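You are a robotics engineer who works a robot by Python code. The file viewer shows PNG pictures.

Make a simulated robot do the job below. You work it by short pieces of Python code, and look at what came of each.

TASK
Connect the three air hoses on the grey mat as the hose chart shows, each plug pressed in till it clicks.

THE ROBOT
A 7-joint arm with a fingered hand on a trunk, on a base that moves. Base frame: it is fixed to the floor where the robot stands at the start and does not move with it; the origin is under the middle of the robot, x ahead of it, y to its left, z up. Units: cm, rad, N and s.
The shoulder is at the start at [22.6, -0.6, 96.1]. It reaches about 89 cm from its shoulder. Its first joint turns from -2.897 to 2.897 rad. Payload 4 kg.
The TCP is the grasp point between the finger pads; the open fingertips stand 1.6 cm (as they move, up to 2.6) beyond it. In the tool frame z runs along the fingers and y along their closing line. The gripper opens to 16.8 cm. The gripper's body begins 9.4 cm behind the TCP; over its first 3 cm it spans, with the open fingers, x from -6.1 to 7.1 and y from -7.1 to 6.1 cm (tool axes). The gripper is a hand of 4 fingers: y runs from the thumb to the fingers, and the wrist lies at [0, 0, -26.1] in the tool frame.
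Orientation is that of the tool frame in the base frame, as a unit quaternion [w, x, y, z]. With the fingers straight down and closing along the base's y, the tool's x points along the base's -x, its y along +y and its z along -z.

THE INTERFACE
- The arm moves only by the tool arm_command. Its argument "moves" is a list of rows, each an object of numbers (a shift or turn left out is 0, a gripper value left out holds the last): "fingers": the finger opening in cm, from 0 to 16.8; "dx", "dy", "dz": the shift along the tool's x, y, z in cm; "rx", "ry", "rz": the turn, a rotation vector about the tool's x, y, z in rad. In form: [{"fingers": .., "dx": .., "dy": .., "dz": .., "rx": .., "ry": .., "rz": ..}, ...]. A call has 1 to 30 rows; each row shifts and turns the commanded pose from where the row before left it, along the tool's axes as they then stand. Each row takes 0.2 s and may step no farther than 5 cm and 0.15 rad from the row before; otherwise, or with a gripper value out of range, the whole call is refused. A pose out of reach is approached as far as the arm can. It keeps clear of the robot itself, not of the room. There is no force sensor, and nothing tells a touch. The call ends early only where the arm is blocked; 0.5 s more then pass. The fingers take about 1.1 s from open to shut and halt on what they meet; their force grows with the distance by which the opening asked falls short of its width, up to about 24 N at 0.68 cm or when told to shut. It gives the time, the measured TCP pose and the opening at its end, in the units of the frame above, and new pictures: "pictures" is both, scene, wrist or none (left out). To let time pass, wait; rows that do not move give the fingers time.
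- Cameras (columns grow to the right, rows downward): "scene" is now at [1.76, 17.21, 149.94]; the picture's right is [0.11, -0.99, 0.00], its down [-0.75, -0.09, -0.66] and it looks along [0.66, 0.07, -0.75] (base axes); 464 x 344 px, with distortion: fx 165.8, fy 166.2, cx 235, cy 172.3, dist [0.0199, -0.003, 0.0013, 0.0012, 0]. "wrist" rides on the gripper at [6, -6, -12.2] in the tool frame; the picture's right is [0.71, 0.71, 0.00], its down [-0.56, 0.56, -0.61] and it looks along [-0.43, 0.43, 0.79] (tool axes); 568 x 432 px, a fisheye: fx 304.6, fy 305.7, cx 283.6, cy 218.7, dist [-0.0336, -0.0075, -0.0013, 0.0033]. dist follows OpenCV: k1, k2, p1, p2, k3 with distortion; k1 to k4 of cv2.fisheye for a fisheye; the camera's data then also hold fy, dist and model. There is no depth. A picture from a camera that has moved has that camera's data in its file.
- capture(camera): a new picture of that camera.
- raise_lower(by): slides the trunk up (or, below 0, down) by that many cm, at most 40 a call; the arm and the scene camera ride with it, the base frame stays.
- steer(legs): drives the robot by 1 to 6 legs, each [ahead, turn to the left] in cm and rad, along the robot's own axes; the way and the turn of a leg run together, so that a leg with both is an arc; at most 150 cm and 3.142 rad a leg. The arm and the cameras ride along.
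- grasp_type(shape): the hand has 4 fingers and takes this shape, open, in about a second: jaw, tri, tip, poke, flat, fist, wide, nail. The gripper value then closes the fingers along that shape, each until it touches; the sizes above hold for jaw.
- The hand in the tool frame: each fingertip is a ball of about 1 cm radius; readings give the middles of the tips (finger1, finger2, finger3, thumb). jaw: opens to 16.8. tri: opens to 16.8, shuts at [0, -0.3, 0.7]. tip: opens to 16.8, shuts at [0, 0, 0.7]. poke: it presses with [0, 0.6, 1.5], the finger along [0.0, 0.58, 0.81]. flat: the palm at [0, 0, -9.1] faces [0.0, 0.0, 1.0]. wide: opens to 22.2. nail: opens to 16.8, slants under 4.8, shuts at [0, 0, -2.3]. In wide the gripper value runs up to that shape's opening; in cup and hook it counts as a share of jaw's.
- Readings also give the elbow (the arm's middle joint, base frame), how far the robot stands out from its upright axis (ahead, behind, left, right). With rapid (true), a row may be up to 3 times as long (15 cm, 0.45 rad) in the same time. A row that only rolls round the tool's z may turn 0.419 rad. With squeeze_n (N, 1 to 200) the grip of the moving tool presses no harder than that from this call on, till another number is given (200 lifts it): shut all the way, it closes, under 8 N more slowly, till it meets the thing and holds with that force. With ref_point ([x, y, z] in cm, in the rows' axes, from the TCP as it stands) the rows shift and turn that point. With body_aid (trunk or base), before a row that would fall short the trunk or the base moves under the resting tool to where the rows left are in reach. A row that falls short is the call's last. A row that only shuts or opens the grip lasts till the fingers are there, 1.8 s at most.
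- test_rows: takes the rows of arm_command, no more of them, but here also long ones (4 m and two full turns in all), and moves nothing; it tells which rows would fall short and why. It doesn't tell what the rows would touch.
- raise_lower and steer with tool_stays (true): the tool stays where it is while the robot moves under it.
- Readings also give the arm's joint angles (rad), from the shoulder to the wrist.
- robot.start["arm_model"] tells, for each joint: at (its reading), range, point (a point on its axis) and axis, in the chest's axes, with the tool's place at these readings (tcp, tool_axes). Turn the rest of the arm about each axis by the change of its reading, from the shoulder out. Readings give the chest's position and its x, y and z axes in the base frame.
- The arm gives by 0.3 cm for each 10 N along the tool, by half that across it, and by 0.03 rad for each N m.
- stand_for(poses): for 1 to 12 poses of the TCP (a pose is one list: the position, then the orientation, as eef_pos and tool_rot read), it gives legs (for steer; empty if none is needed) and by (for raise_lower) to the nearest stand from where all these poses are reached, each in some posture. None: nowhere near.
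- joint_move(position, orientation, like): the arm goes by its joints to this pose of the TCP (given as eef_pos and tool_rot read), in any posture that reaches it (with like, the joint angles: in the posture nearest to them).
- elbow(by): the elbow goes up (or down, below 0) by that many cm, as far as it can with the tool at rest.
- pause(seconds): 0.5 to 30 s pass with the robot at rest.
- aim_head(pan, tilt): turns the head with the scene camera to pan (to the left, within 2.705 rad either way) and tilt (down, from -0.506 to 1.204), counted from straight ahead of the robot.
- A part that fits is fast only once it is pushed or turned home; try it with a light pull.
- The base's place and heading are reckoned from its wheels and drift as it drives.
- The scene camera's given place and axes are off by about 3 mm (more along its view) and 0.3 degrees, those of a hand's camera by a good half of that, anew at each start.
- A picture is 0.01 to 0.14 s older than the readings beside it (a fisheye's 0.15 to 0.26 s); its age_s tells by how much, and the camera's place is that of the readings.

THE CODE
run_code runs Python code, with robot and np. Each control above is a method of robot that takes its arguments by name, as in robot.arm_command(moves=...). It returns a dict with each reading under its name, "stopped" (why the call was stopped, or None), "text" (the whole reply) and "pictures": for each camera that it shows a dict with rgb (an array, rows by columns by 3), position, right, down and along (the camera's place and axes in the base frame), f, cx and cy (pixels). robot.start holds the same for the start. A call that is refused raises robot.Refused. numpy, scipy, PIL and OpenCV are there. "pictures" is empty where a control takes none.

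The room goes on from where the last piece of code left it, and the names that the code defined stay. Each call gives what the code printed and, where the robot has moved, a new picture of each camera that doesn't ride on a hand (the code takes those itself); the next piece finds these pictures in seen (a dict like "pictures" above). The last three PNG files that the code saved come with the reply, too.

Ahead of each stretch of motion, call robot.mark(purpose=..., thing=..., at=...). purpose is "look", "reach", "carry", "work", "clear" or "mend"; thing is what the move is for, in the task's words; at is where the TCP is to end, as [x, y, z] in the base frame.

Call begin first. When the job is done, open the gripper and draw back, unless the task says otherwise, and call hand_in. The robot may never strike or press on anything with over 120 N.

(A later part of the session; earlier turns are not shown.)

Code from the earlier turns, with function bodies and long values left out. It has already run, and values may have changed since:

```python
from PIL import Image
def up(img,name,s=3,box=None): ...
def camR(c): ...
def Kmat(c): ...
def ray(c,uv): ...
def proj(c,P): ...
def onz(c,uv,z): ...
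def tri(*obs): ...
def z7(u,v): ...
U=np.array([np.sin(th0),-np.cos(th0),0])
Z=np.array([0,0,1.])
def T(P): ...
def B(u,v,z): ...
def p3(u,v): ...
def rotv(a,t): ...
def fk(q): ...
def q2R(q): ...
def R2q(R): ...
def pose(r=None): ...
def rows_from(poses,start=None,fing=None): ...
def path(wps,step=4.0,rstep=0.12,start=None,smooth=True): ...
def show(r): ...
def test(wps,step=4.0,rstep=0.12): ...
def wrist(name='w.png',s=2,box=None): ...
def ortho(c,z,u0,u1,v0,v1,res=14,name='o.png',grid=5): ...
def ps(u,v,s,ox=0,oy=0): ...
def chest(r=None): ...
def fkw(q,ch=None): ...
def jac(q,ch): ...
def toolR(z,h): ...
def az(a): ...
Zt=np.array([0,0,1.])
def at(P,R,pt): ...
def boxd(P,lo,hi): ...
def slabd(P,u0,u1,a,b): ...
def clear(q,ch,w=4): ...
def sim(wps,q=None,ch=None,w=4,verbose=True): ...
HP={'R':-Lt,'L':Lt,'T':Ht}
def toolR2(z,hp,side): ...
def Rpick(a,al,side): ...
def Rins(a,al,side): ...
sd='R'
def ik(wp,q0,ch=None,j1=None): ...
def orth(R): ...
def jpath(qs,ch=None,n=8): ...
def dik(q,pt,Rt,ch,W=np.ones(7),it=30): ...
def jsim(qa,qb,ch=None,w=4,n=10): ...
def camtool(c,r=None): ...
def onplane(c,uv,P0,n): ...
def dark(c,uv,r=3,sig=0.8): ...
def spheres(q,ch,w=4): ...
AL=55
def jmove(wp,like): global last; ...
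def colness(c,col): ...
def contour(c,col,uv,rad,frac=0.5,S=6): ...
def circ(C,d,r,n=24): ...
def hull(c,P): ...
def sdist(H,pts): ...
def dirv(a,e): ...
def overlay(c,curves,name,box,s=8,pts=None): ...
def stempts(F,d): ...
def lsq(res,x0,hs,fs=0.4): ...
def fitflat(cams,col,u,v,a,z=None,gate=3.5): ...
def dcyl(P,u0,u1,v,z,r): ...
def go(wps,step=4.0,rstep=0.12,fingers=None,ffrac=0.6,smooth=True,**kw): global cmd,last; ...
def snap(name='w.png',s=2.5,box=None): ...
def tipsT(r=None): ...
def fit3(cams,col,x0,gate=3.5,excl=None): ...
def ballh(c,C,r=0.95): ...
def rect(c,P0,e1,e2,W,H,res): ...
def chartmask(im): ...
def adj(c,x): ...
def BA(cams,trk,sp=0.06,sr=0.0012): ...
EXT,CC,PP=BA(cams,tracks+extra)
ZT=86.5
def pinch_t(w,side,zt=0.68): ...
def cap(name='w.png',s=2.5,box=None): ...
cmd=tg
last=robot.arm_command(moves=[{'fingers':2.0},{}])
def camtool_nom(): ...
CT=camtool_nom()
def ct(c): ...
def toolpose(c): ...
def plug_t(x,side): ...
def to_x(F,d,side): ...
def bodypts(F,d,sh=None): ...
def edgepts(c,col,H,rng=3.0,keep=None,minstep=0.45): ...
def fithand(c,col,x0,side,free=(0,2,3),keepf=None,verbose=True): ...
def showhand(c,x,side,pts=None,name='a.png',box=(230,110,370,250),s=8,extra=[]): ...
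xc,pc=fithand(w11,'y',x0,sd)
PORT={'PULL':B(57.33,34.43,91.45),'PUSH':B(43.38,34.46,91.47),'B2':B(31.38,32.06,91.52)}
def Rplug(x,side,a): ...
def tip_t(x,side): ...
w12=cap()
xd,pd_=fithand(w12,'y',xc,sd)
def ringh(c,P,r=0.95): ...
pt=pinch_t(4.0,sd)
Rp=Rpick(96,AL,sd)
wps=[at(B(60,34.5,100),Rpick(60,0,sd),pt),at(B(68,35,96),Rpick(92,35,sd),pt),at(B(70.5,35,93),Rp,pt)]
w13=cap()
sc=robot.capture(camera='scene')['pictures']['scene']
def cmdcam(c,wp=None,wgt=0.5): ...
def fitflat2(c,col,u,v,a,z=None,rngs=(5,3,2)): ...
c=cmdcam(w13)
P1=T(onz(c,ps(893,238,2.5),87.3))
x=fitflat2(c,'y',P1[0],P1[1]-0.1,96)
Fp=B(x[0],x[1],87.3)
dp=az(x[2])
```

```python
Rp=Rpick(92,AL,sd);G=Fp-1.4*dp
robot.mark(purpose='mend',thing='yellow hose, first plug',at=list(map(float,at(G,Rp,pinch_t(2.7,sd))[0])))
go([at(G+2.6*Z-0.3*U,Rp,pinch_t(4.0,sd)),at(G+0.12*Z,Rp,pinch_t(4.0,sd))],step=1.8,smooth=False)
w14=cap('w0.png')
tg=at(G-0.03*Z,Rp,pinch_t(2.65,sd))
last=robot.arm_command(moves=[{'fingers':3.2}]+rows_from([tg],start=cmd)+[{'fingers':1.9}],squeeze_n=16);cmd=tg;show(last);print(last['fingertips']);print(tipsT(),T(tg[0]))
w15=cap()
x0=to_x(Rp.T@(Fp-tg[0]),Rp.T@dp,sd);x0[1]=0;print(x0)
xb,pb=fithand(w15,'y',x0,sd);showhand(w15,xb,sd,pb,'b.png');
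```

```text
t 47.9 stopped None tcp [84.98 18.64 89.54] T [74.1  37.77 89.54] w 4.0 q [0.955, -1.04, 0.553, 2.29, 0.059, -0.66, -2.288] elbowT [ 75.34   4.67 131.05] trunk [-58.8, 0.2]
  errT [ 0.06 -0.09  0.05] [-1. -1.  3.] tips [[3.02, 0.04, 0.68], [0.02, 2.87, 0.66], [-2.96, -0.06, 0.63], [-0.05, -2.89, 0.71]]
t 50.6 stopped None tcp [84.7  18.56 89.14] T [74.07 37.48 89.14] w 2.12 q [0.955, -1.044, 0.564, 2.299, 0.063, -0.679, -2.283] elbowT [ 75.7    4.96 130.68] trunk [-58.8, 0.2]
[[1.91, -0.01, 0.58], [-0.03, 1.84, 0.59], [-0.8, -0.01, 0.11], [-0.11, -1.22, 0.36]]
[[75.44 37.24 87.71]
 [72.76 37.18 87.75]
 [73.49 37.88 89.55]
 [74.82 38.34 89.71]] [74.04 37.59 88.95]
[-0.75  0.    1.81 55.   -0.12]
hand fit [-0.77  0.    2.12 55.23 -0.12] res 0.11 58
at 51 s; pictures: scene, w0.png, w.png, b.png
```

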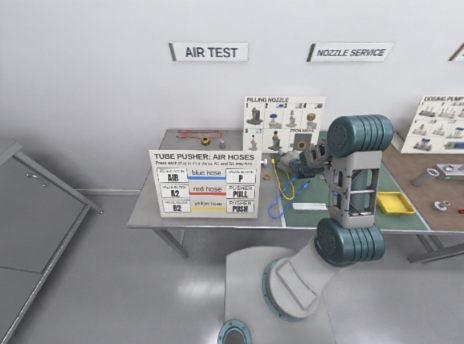

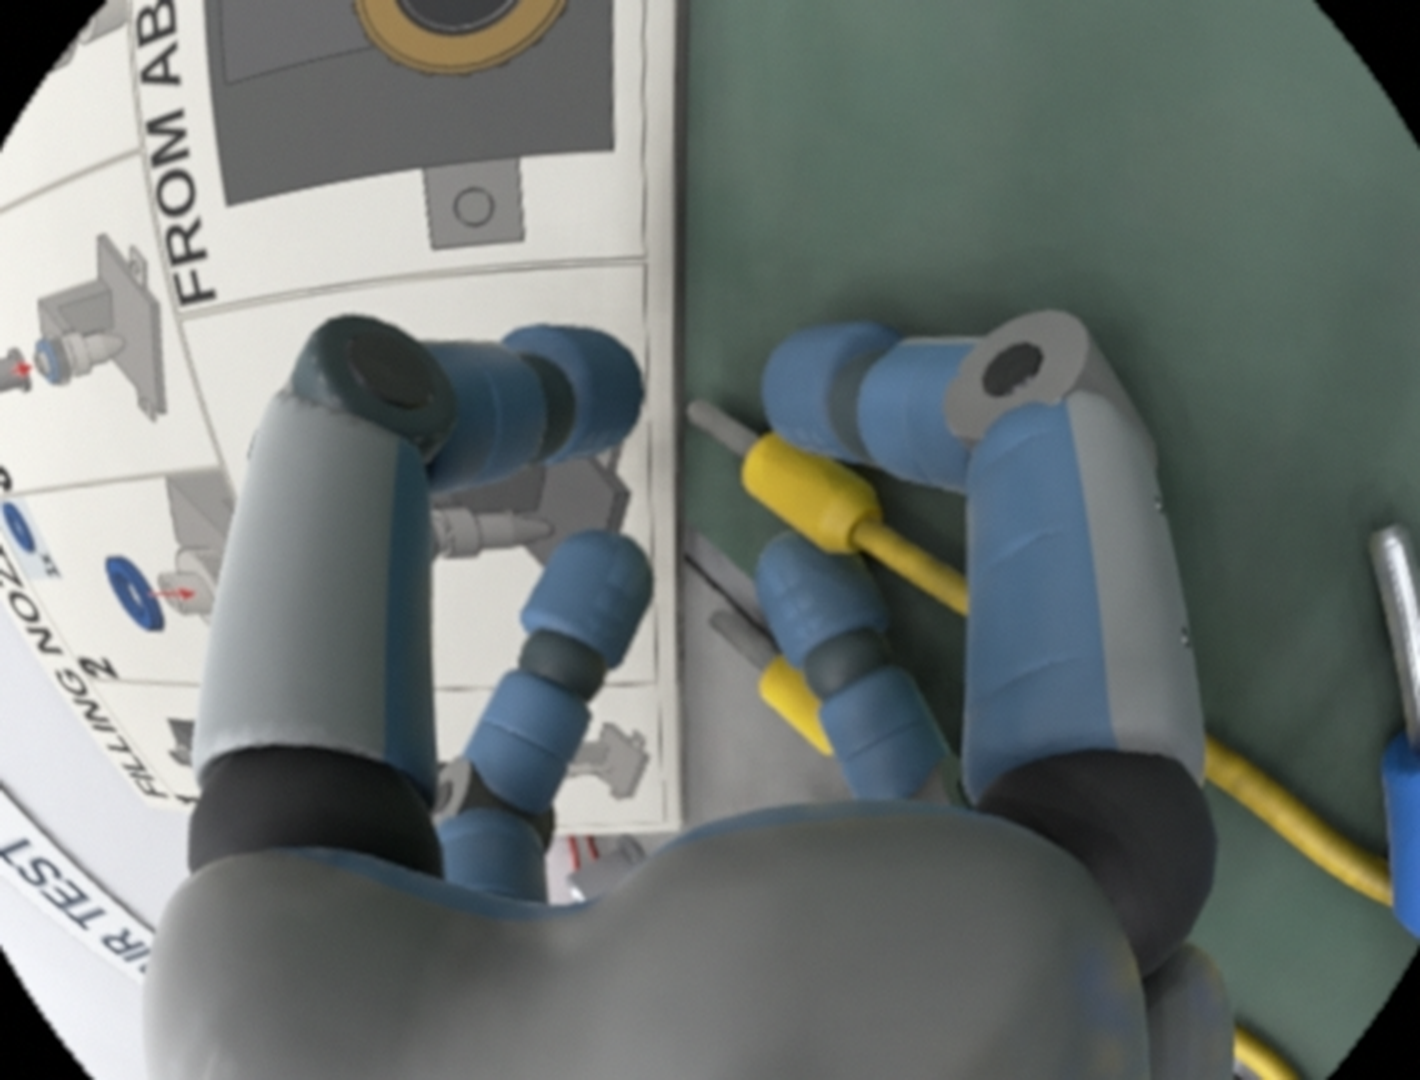

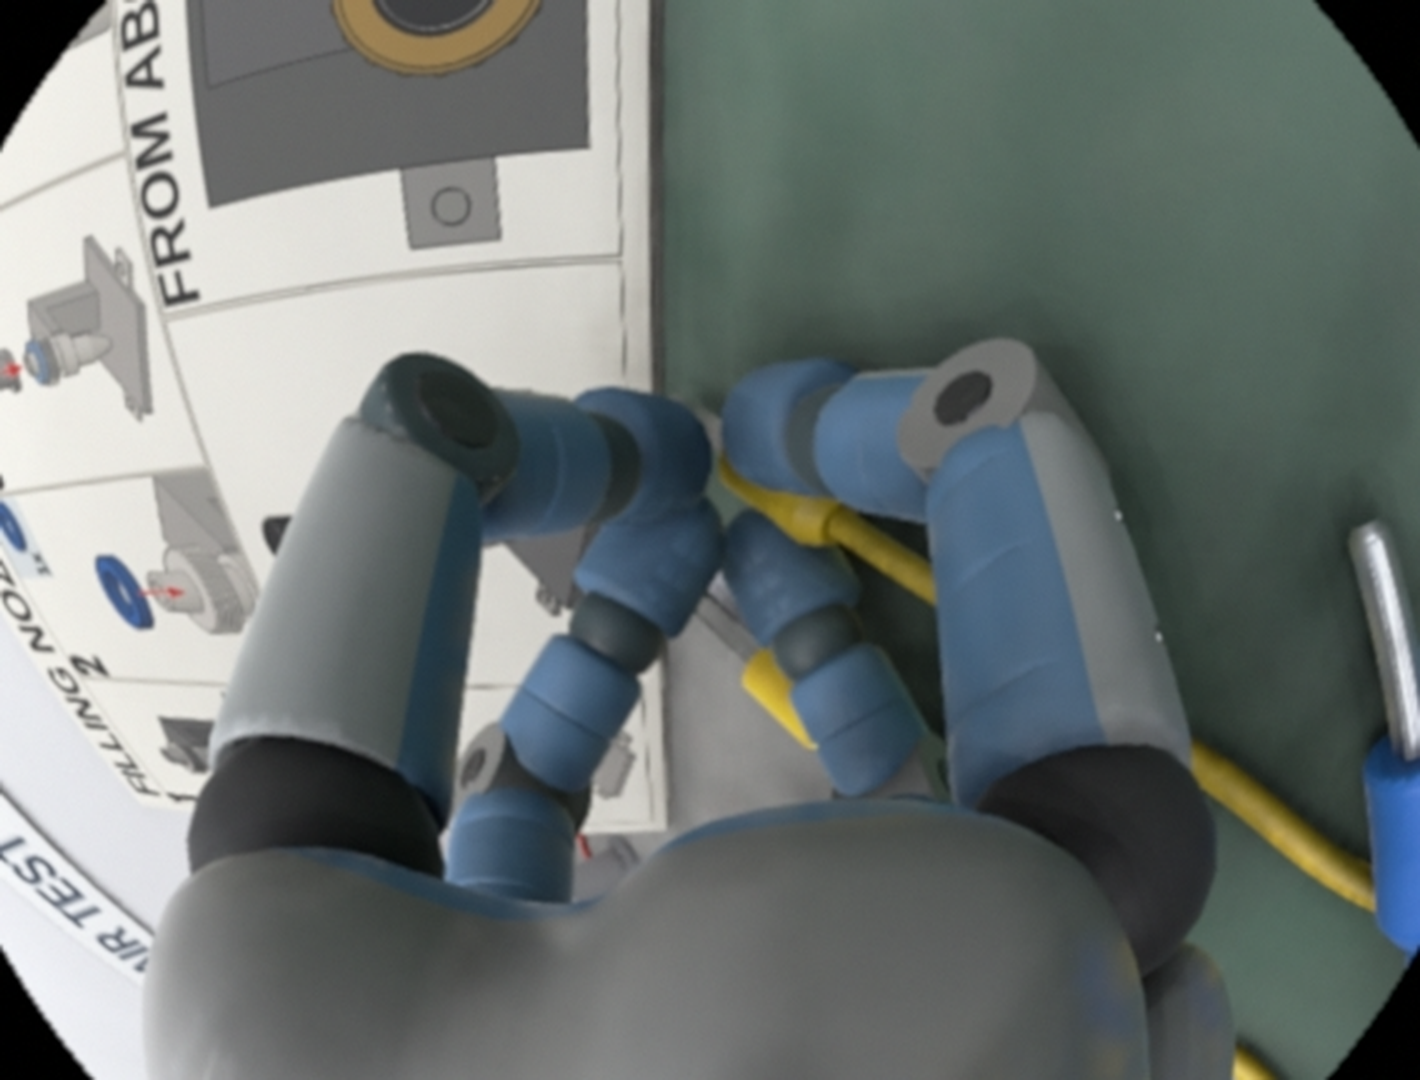

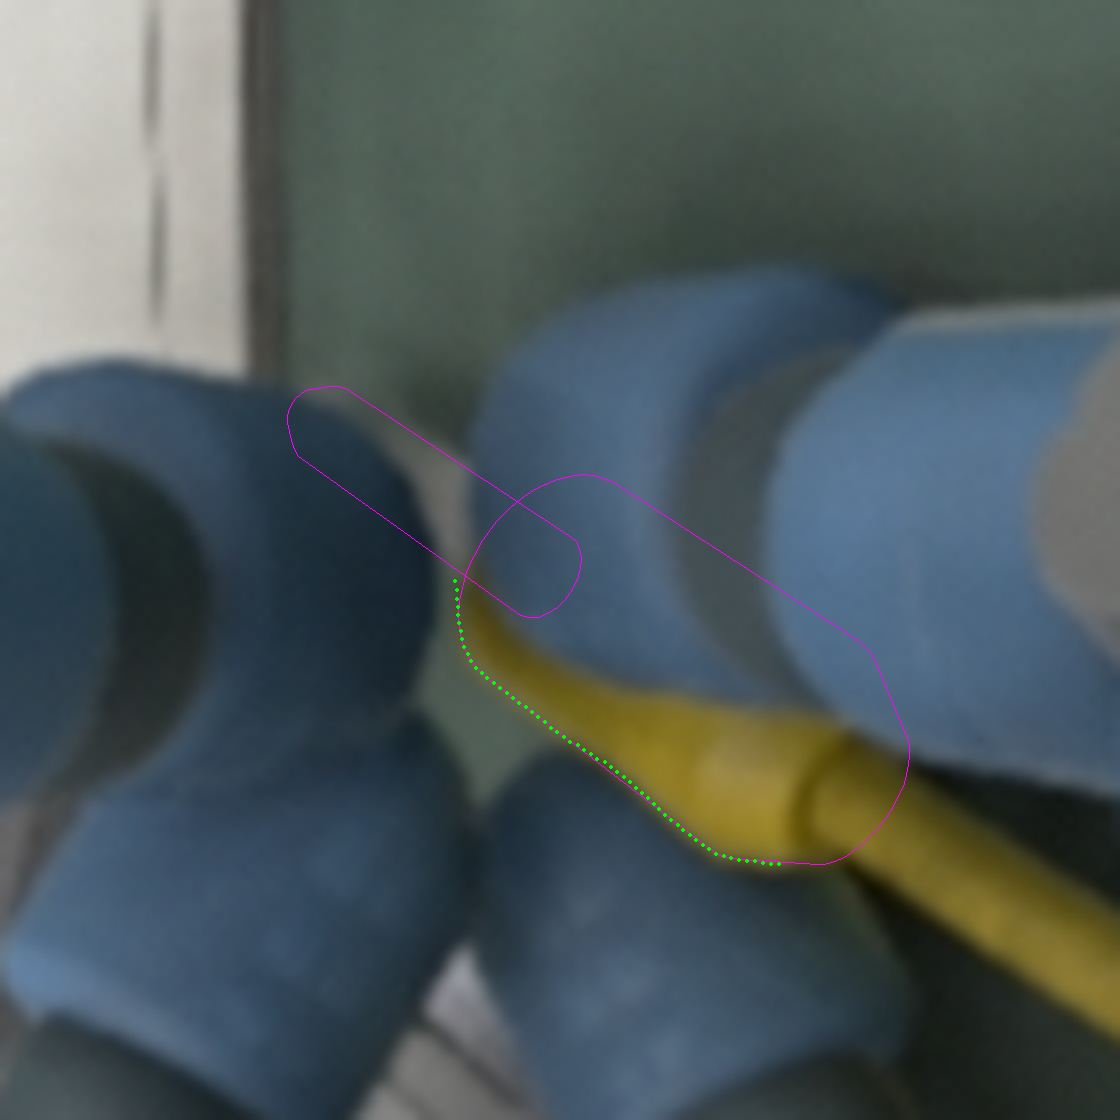

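```python
tg=(cmd[0]-0.45*Z-0.1*dp,cmd[1])
last=robot.arm_command(moves=[{'fingers':2.8}]+rows_from([tg],start=cmd)+[{'fingers':1.4}],squeeze_n=7);cmd=tg;show(last);print(last['fingertips']);print(tipsT(),T(tg[0]))
w16=cap()
def pinchinfo(x,side):
    F,d=plug_t(x,side);tp=np.array(last['fingertips']);i,j={'R':(0,1),'L':(2,3),'T':(1,2)}[side];m=(tp[i]+tp[j])/2
    e=HP[side]-d*(d@HP[side]);e/=np.linalg.norm(e)
    print('pinch behind the front %.2f, axis toward the hand %.2f, half gap %.2f'%((F-m)@d,(F-m)@e,np.linalg.norm(tp[i]-tp[j])/2))
x0=xb+[0.4,0,-0.2,0,0]
xb,pb=fithand(w16,'y',x0,sd);showhand(w16,xb,sd,pb,'b.png');pinchinfo(xb,sd)
```

```text
t 56.6 stopped None tcp [84.82 18.55 88.75] T [74.12 37.59 88.75] w 2.37 q [0.956, -1.044, 0.578, 2.299, 0.063, -0.696, -2.283] elbowT [ 75.02   5.23 130.56] trunk [-58.8, 0.2]
[[1.98, -0.03, 0.54], [0.07, 2.07, 0.53], [-1.09, -0.01, 0.15], [0.0, -1.49, 0.38]]
[[75.55 37.3  87.31]
 [72.73 37.1  87.2 ]
 [73.33 38.12 89.3 ]
 [75.13 38.55 89.4 ]] [74.05 37.49 88.5 ]
hand fit [-0.62  0.    1.96 55.74 -0.12] res 0.09 68
pinch behind the front 1.65, axis toward the hand -0.12, half gap 1.42
at 57 s; pictures: scene, w.png, b.png
```

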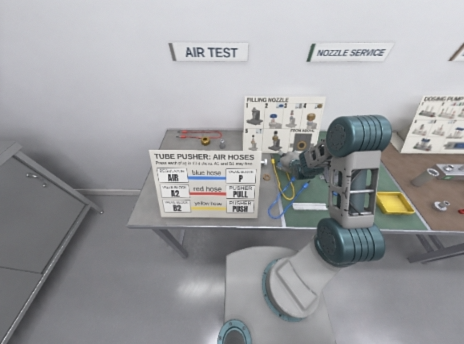

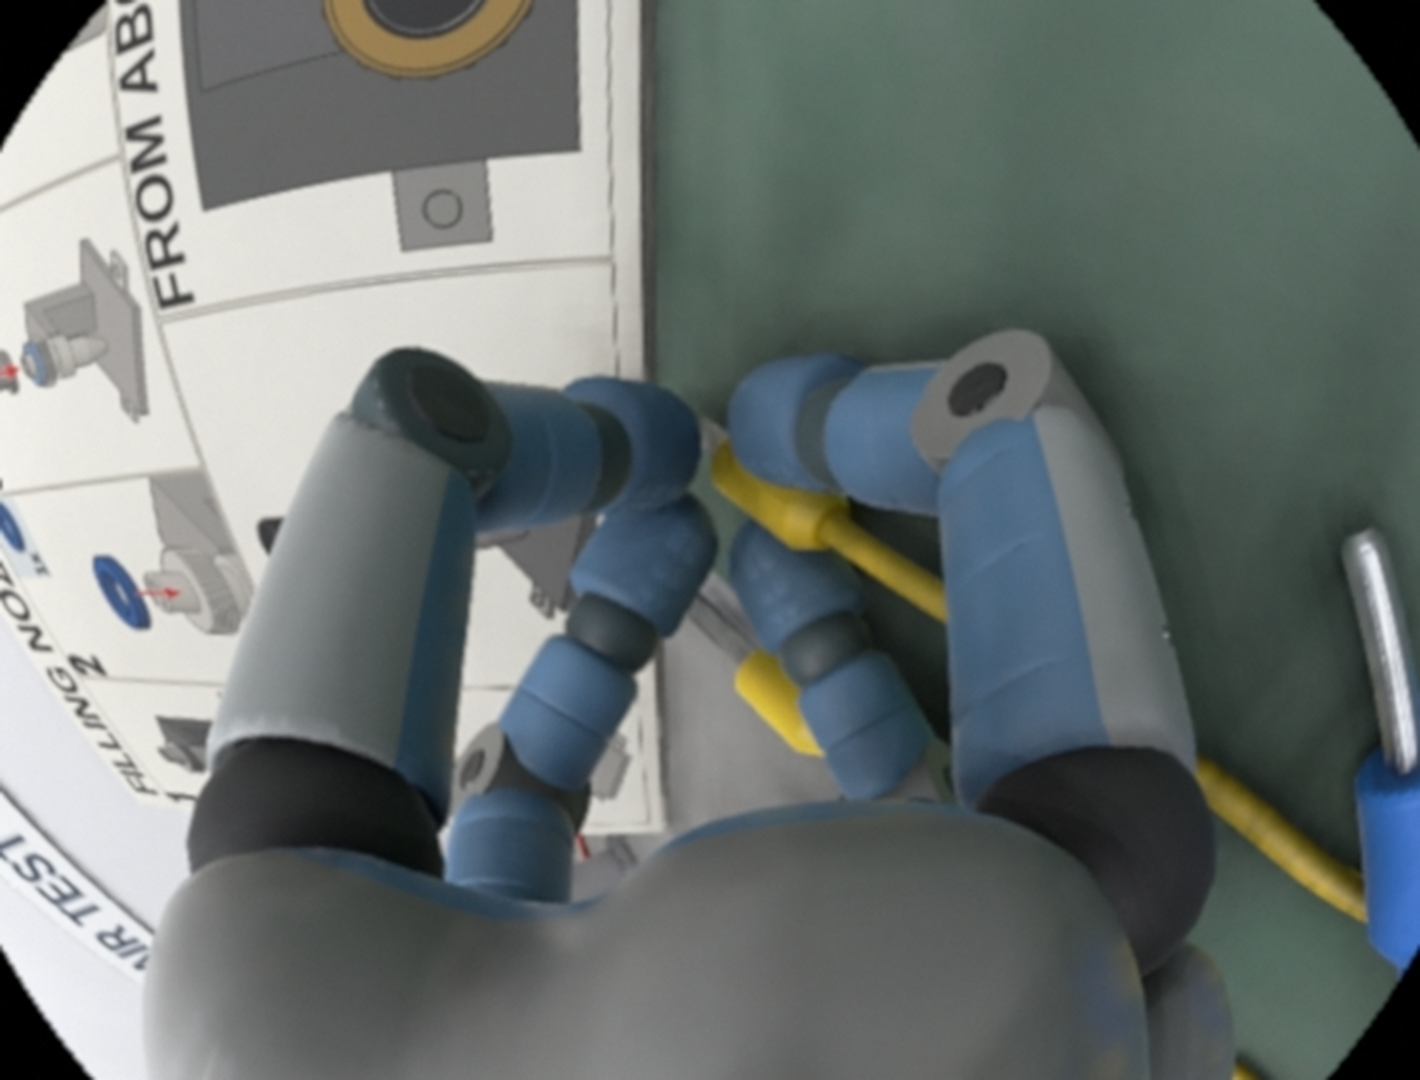

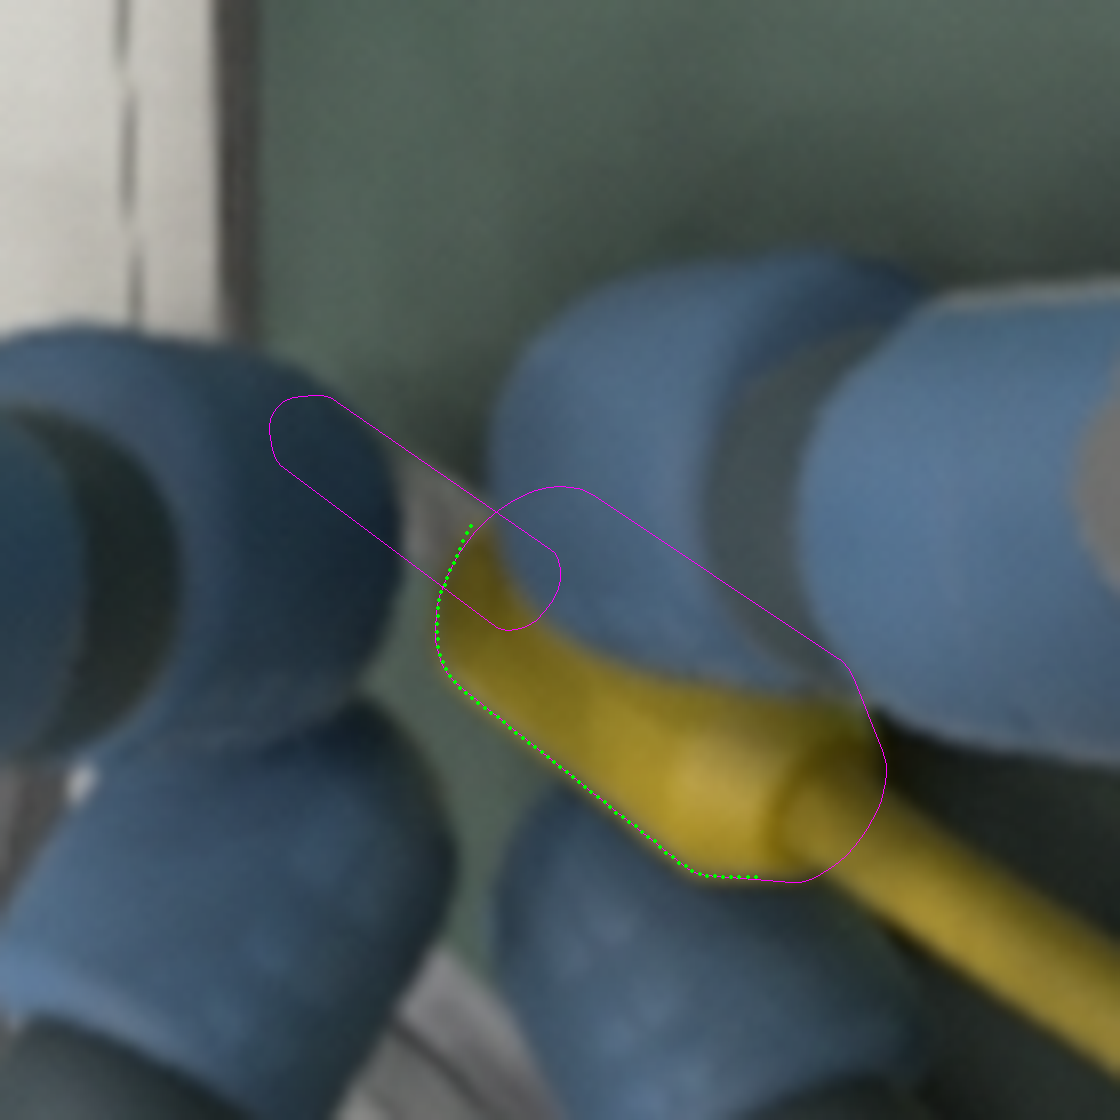

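```python
last=robot.arm_command(moves=[{'fingers':1.4},{}],squeeze_n=18);show(last);print(last['fingertips']);print(tipsT())
w17=cap()
xb2,pb=fithand(w17,'y',xb,sd);showhand(w17,xb2,sd,pb,'b.png');pinchinfo(xb2,sd)
```

```text
t 59.7 stopped None tcp [84.68 18.64 88.86] T [73.98 37.49 88.86] w 2.39 q [0.956, -1.044, 0.578, 2.299, 0.063, -0.696, -2.283] elbowT [ 75.29   5.09 130.42] trunk [-58.8, 0.2]
[[1.9, -0.02, 0.52], [-0.12, 1.98, 0.47], [-0.62, -0.06, 0.0], [0.07, -1.14, 0.19]]
[[75.36 37.21 87.47]
 [72.52 37.07 87.51]
 [73.58 37.75 89.25]
 [74.82 38.11 89.37]]
hand fit [-0.53  0.    1.91 55.37 -0.12] res 0.12 68
pinch behind the front 1.61, axis toward the hand -0.16, half gap 1.42
at 60 s; pictures: scene, w.png, b.png
```

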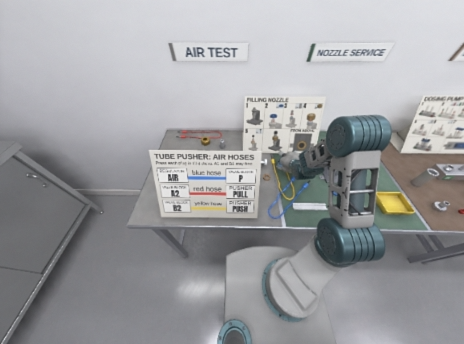

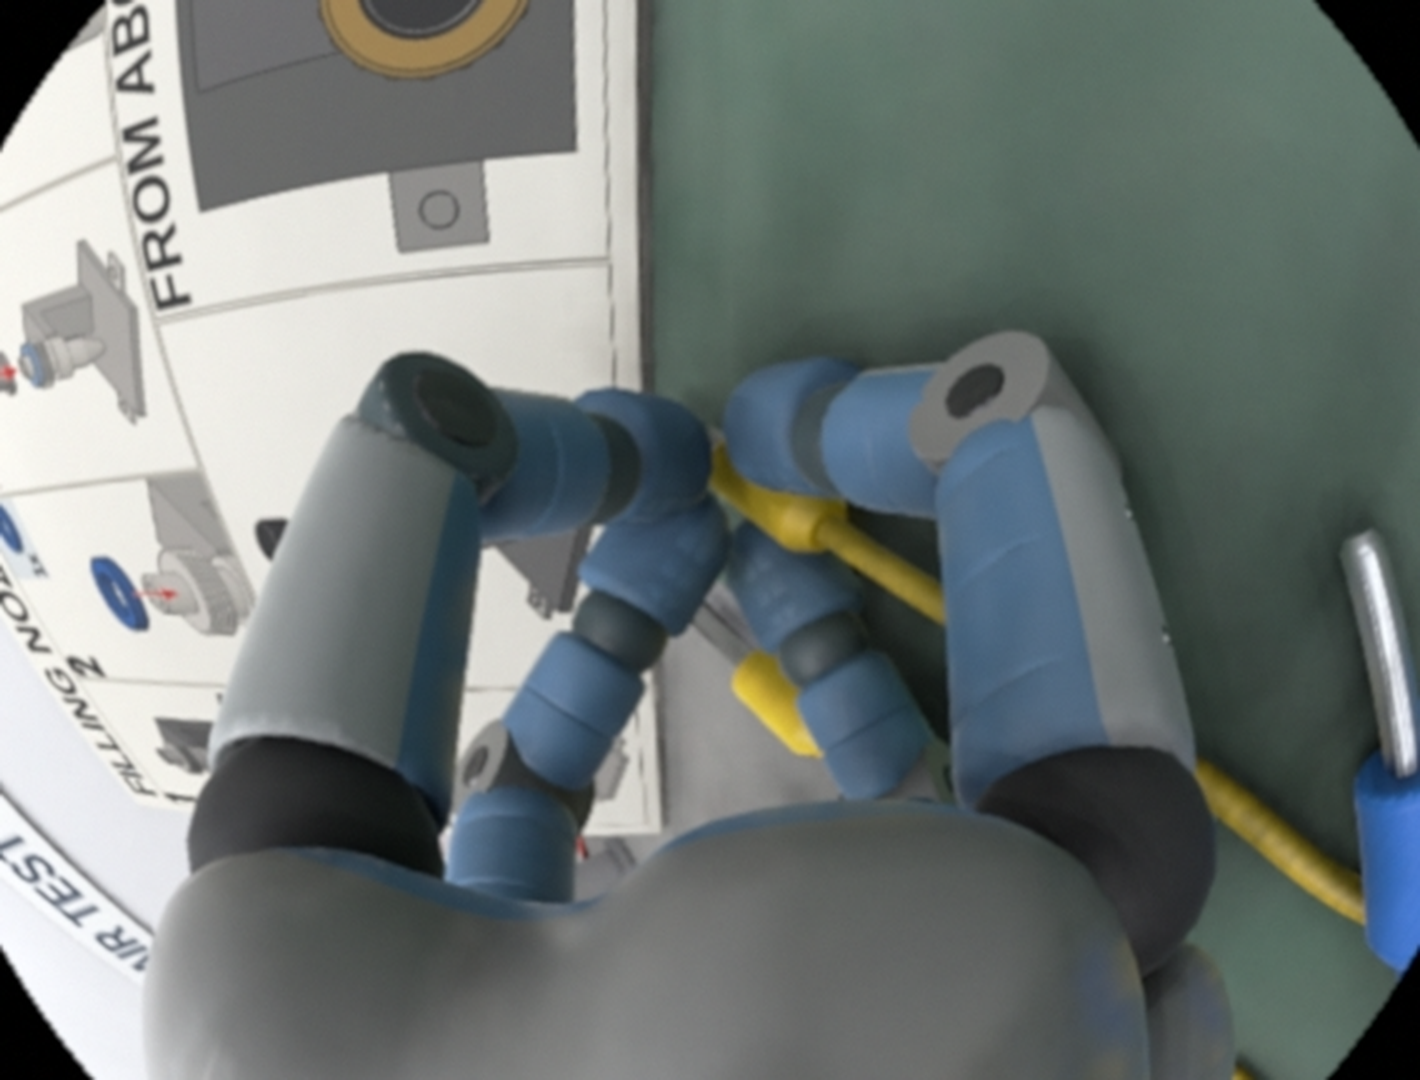

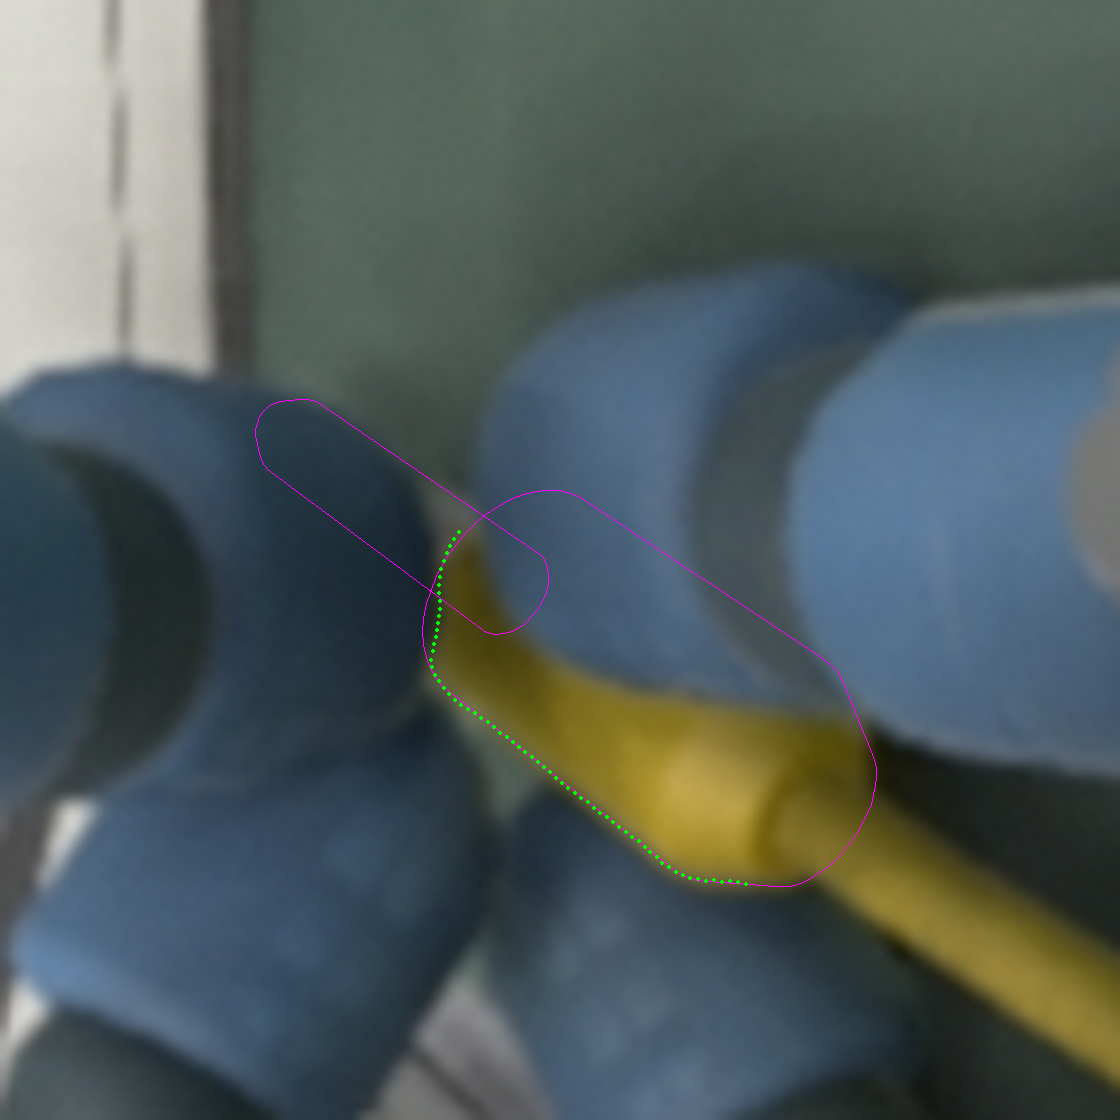

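```python
robot.mark(purpose='carry',thing='yellow hose plug to PUSH',at=list(map(float,B(45,35,100))))
pt=pinch_t(2.1,sd,0.5);xh=xb2.copy();log=[]
stages=[at(B(73.5,36,91.5),Rpick(92,52,sd),pt),at(B(72,35.5,95),Rpick(92,38,sd),pt),at(B(69,35,98),Rpick(85,20,sd),pt)]
for k,wp in enumerate(stages):
    go([wp],step=1.8,rstep=0.08)
    c=cap();xn,pb=fithand(c,'y',xh,sd);pinchinfo(xn,sd)
    log.append(showhand(c,xn,sd,pb,'b.png',box=(250,130,400,250),s=4))
    if len(pb)<30 or abs(xn[3]-xh[3])>4 or np.abs(xn[:3]-xh[:3]).max()>0.25: break
    xh=xn
Image.fromarray(np.vstack([np.array(i) for i in log])).save('b.png')
sc=robot.capture(camera='scene')['pictures']['scene'];up(sc['rgb'],'s.png',10,(240,115,340,230))
```

```text
t 61.7 stopped None tcp [83.47 18.85 92.95] T [73.34 36.45 92.95] w 2.39 q [0.941, -1.051, 0.368, 2.346, 0.072, -0.475, -2.274] elbowT [ 75.19   0.32 133.58] trunk [-58.8, 0.2]
  errT [-0.14 -0.01  0.06] [-1.  2.  3.] tips [[1.9, -0.02, 0.52], [-0.12, 1.98, 0.47], [-0.62, -0.06, 0.0], [0.07, -1.14, 0.19]]
hand fit [-0.53  0.    1.92 54.21 -0.12] res 0.13 68
pinch behind the front 1.62, axis toward the hand -0.19, half gap 1.42
t 64.7 stopped None tcp [82.9  20.12 96.28] T [71.95 36.39 96.28] w 2.39 q [0.86, -0.977, 0.213, 2.173, 0.054, 0.096, -2.292] elbowT [ 75.18  -2.17 135.12] trunk [-58.8, 0.2]
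  errT [-0.02  0.11  0.04] [-2.  1.  2.] tips [[1.9, -0.02, 0.52], [-0.03, 1.89, 0.46], [-0.62, -0.06, 0.0], [0.07, -1.14, 0.19]]
hand fit [-0.49  0.    1.87 51.75 -0.12] res 0.18 69
pinch behind the front 1.60, axis toward the hand -0.19, half gap 1.36
t 67.7 stopped None tcp [81.38 22.72 98.9 ] T [68.97 35.94 98.9 ] w 2.41 q [0.675, -0.848, 0.248, 1.859, 0.117, 0.695, -2.178] elbowT [ 72.12   0.66 134.86] trunk [-58.8, 0.2]
  errT [-0.13 -0.18 -0.04] [ 2. -0. -3.] tips [[1.9, -0.02, 0.52], [0.03, 1.94, 0.4], [-0.62, -0.06, 0.0], [0.07, -1.14, 0.19]]
hand fit [-0.45  0.    1.83 49.29 -0.12] res 0.26 69
pinch behind the front 1.63, axis toward the hand -0.21, half gap 1.36
at 69 s; pictures: scene, w.png, b.png, s.png
```

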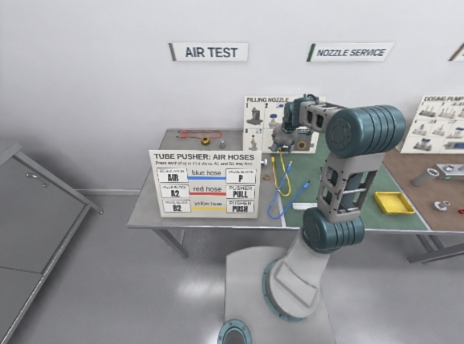

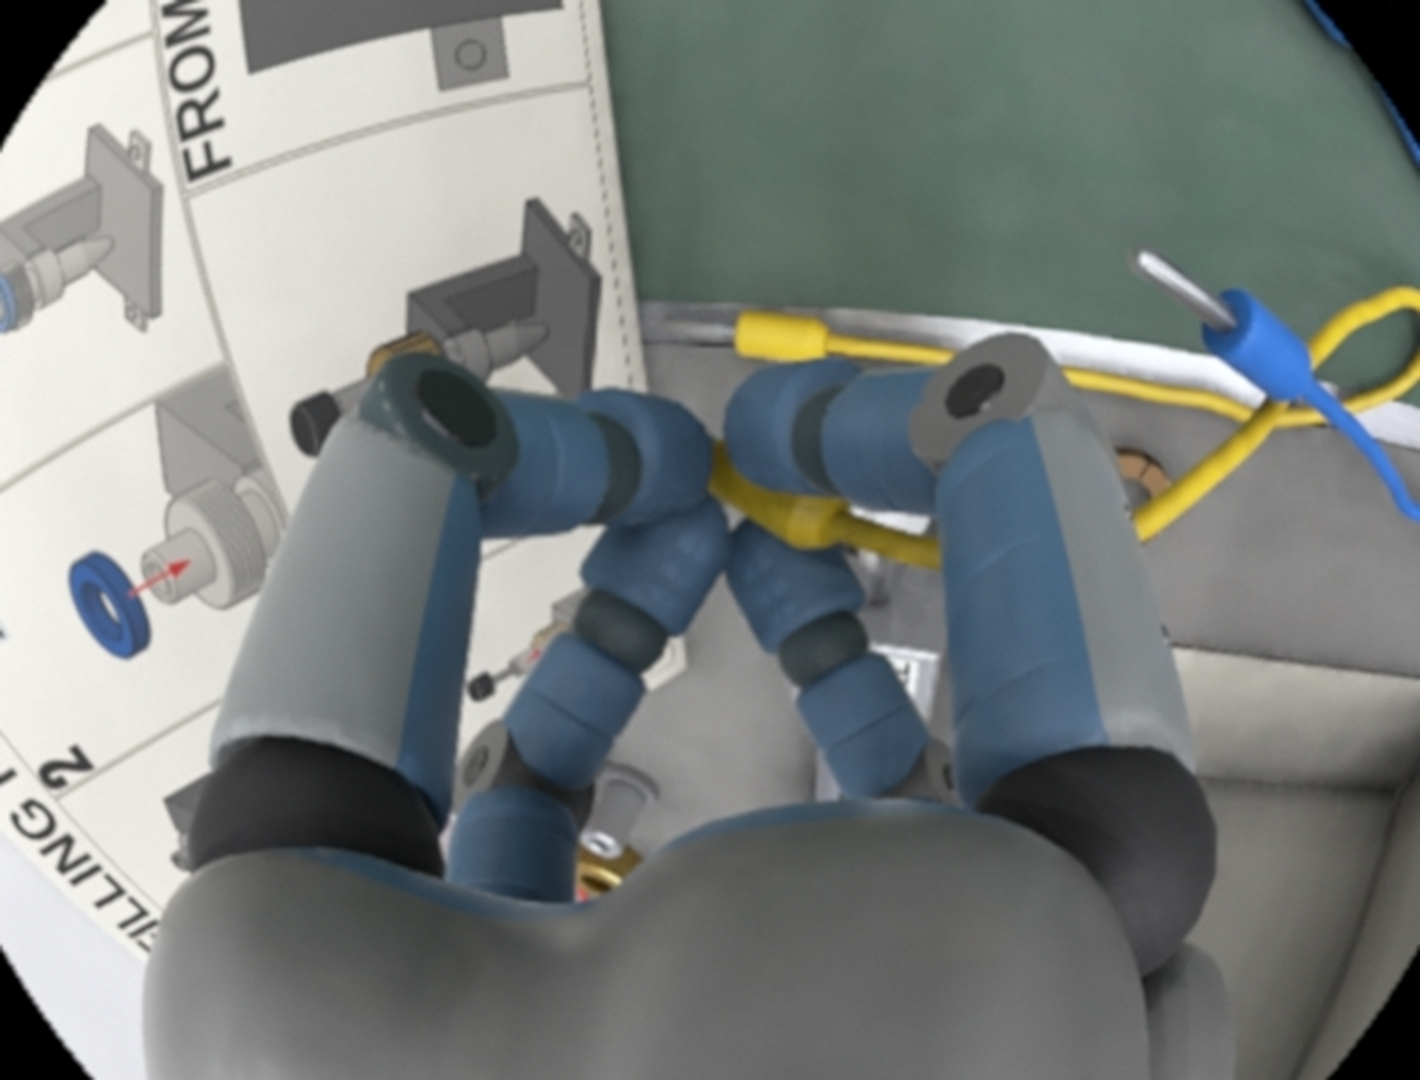

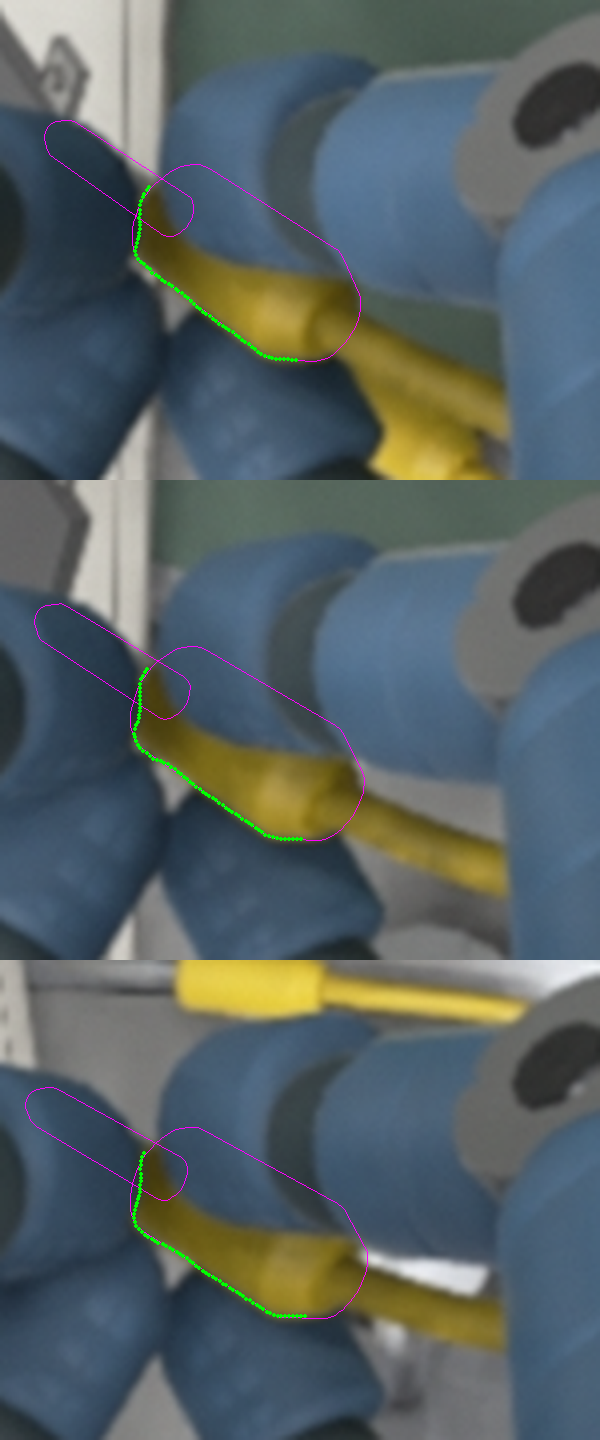

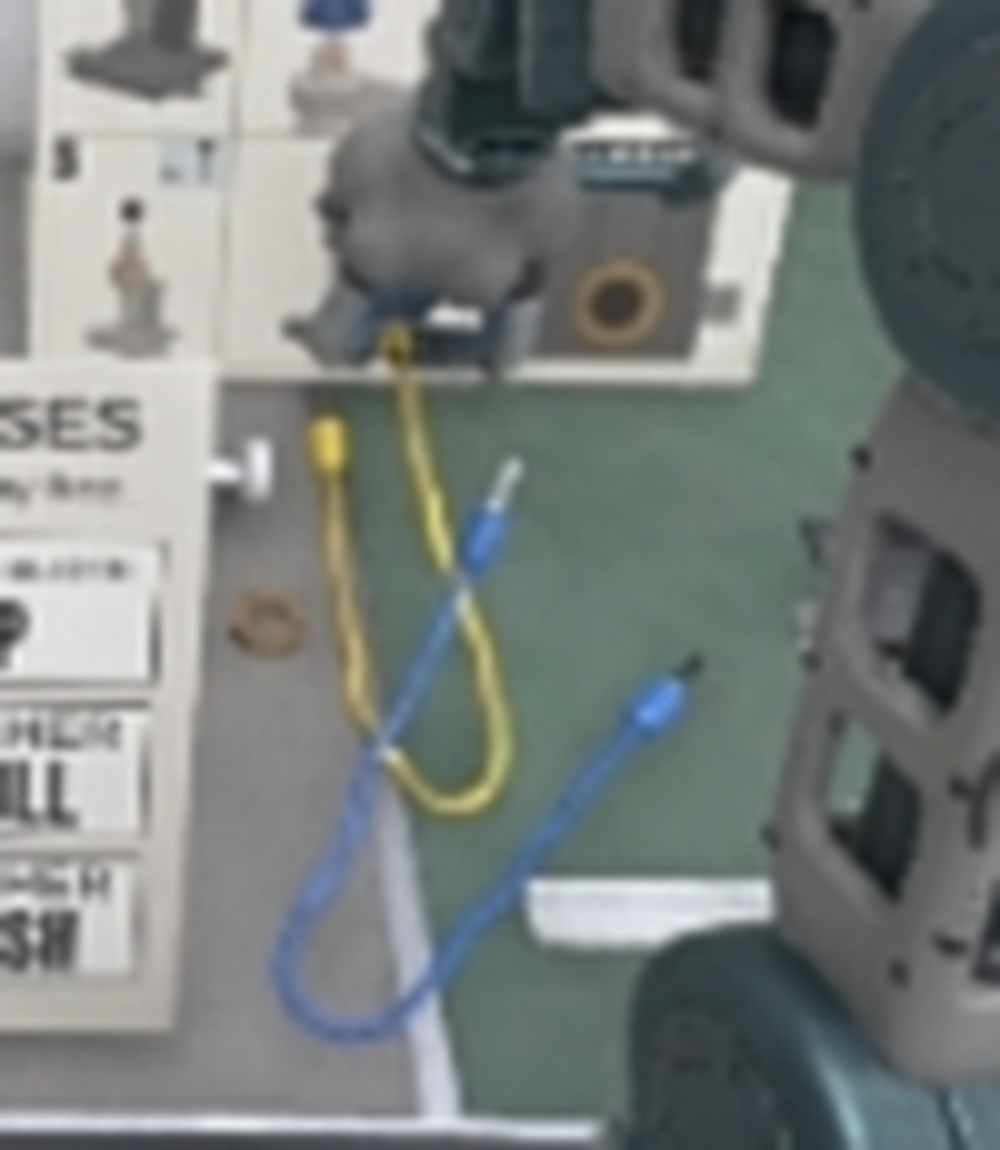

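```python
xh=xn
def Rhold(x,side,a,th,psi):
    "plug points to azimuth a, th below level; the wrist is above it (psi 0) or to its right (psi 90)"
    F,d=plug_t(x,side);e=Zt-d*(d@Zt);e/=np.linalg.norm(e)
    D=dirv(a,-th);upv=dirv(a,90-th);rt=az(a-90);E=-(np.cos(np.radians(psi))*upv+np.sin(np.radians(psi))*rt)
    return np.array([D,E,np.cross(D,E)]).T@np.array([d,e,np.cross(d,e)])
stages=[at(B(69,35,98),Rhold(xh,sd,88,30,42),pt),at(B(66,35,99),Rhold(xh,sd,92,42,80),pt),at(B(57,34.5,100),Rhold(xh,sd,92,66,85),pt),at(B(46,34.5,100.5),Rhold(xh,sd,90,90,85),pt)]
sim(stages,w=2);test(stages)
```

```text
[69.95 35.93 98.62] q [ 0.9  -0.66  0.36  1.89 -0.6   0.44 -1.68] err 0.01 marg 0.68 [(7.5, 'pusher', 'dist'), (9.7, 'chart2', 'dist'), (10.1, 'table', 'dist')] sh [ 76.52 -11.39]
[67.33 35.59 98.83] q [ 0.92 -0.53  0.52  1.92 -0.95  0.25 -1.22] err 0.01 marg 0.52 [(7.2, 'pusher', 'dist'), (9.3, 'table', 'prox'), (9.7, 'chart2', 'dist')] sh [ 76.72 -11.64]
[58.35 34.86 99.57] q [ 0.7  -0.49  0.48  1.79 -0.91  0.5  -0.64] err 0.01 marg 0.53 [(5.4, 'pusher', 'dist'), (9.0, 'chart1', 'palm'), (9.3, 'chart2', 'prox')] sh [74.11 -8.94]
[47.37 34.62 99.98] q [ 0.38 -0.34  0.68  1.41 -1.13  0.77  0.04] err 0.02 marg 0.33 [(3.6, 'chart1', 'cam'), (5.4, 'pusher', 'dist'), (8.5, 'chart2', 'prox')] sh [69.65 -6.31]
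20 every row is in reach
fingertips at the last pose, as now bent (base frame): [[70.5, 42.8, 100.5], [72.9, 43.9, 100.6], [72.8, 42.1, 99.8], [71.8, 41.3, 99.3]]
at 72 s; pictures: scene
```

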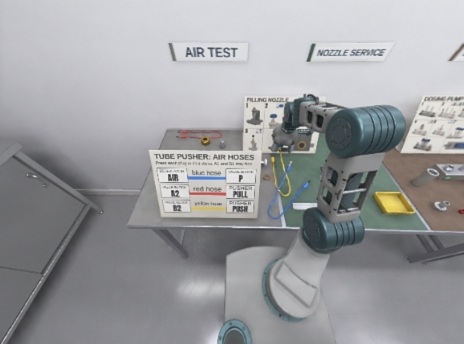

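```python
c=adj(wrist('w0.png'),EXT);xn,pb=fithand(c,'y',xh,sd);pinchinfo(xn,sd);log=[showhand(c,xn,sd,pb,'b.png',box=(250,130,400,250),s=4)];xh=xn
go(stages[:2],step=2,rstep=0.11)
c=cap();xn,pb=fithand(c,'y',xh,sd);pinchinfo(xn,sd);log.append(showhand(c,xn,sd,pb,'b.png',box=(250,130,400,250),s=4))
Image.fromarray(np.vstack([np.array(i) for i in log])).save('b.png')
sc=robot.capture(camera='scene')['pictures']['scene'];up(sc['rgb'],'s.png',10,(240,115,340,230))
```

```text
hand fit [-0.47  0.    1.8  48.69 -0.12] res 0.25 69
pinch behind the front 1.60, axis toward the hand -0.21, half gap 1.36
t 77.6 stopped None tcp [80.44 24.01 98.8 ] T [67.42 35.55 98.8 ] w 2.4 q [0.913, -0.508, 0.515, 1.927, -0.949, 0.246, -1.229] elbowT [ 82.84   2.96 131.24] trunk [-58.8, 0.2]
  errT [ 0.09 -0.04 -0.03] [ 3. -4. -2.] tips [[1.9, -0.02, 0.52], [0.03, 1.94, 0.4], [-0.62, -0.06, 0.0], [0.07, -1.14, 0.19]]
hand fit [-0.41  0.    1.85 45.9  -0.12] res 0.24 63
pinch behind the front 1.66, axis toward the hand -0.28, half gap 1.36
at 79 s; pictures: scene, w.png, b.png, s.png
```

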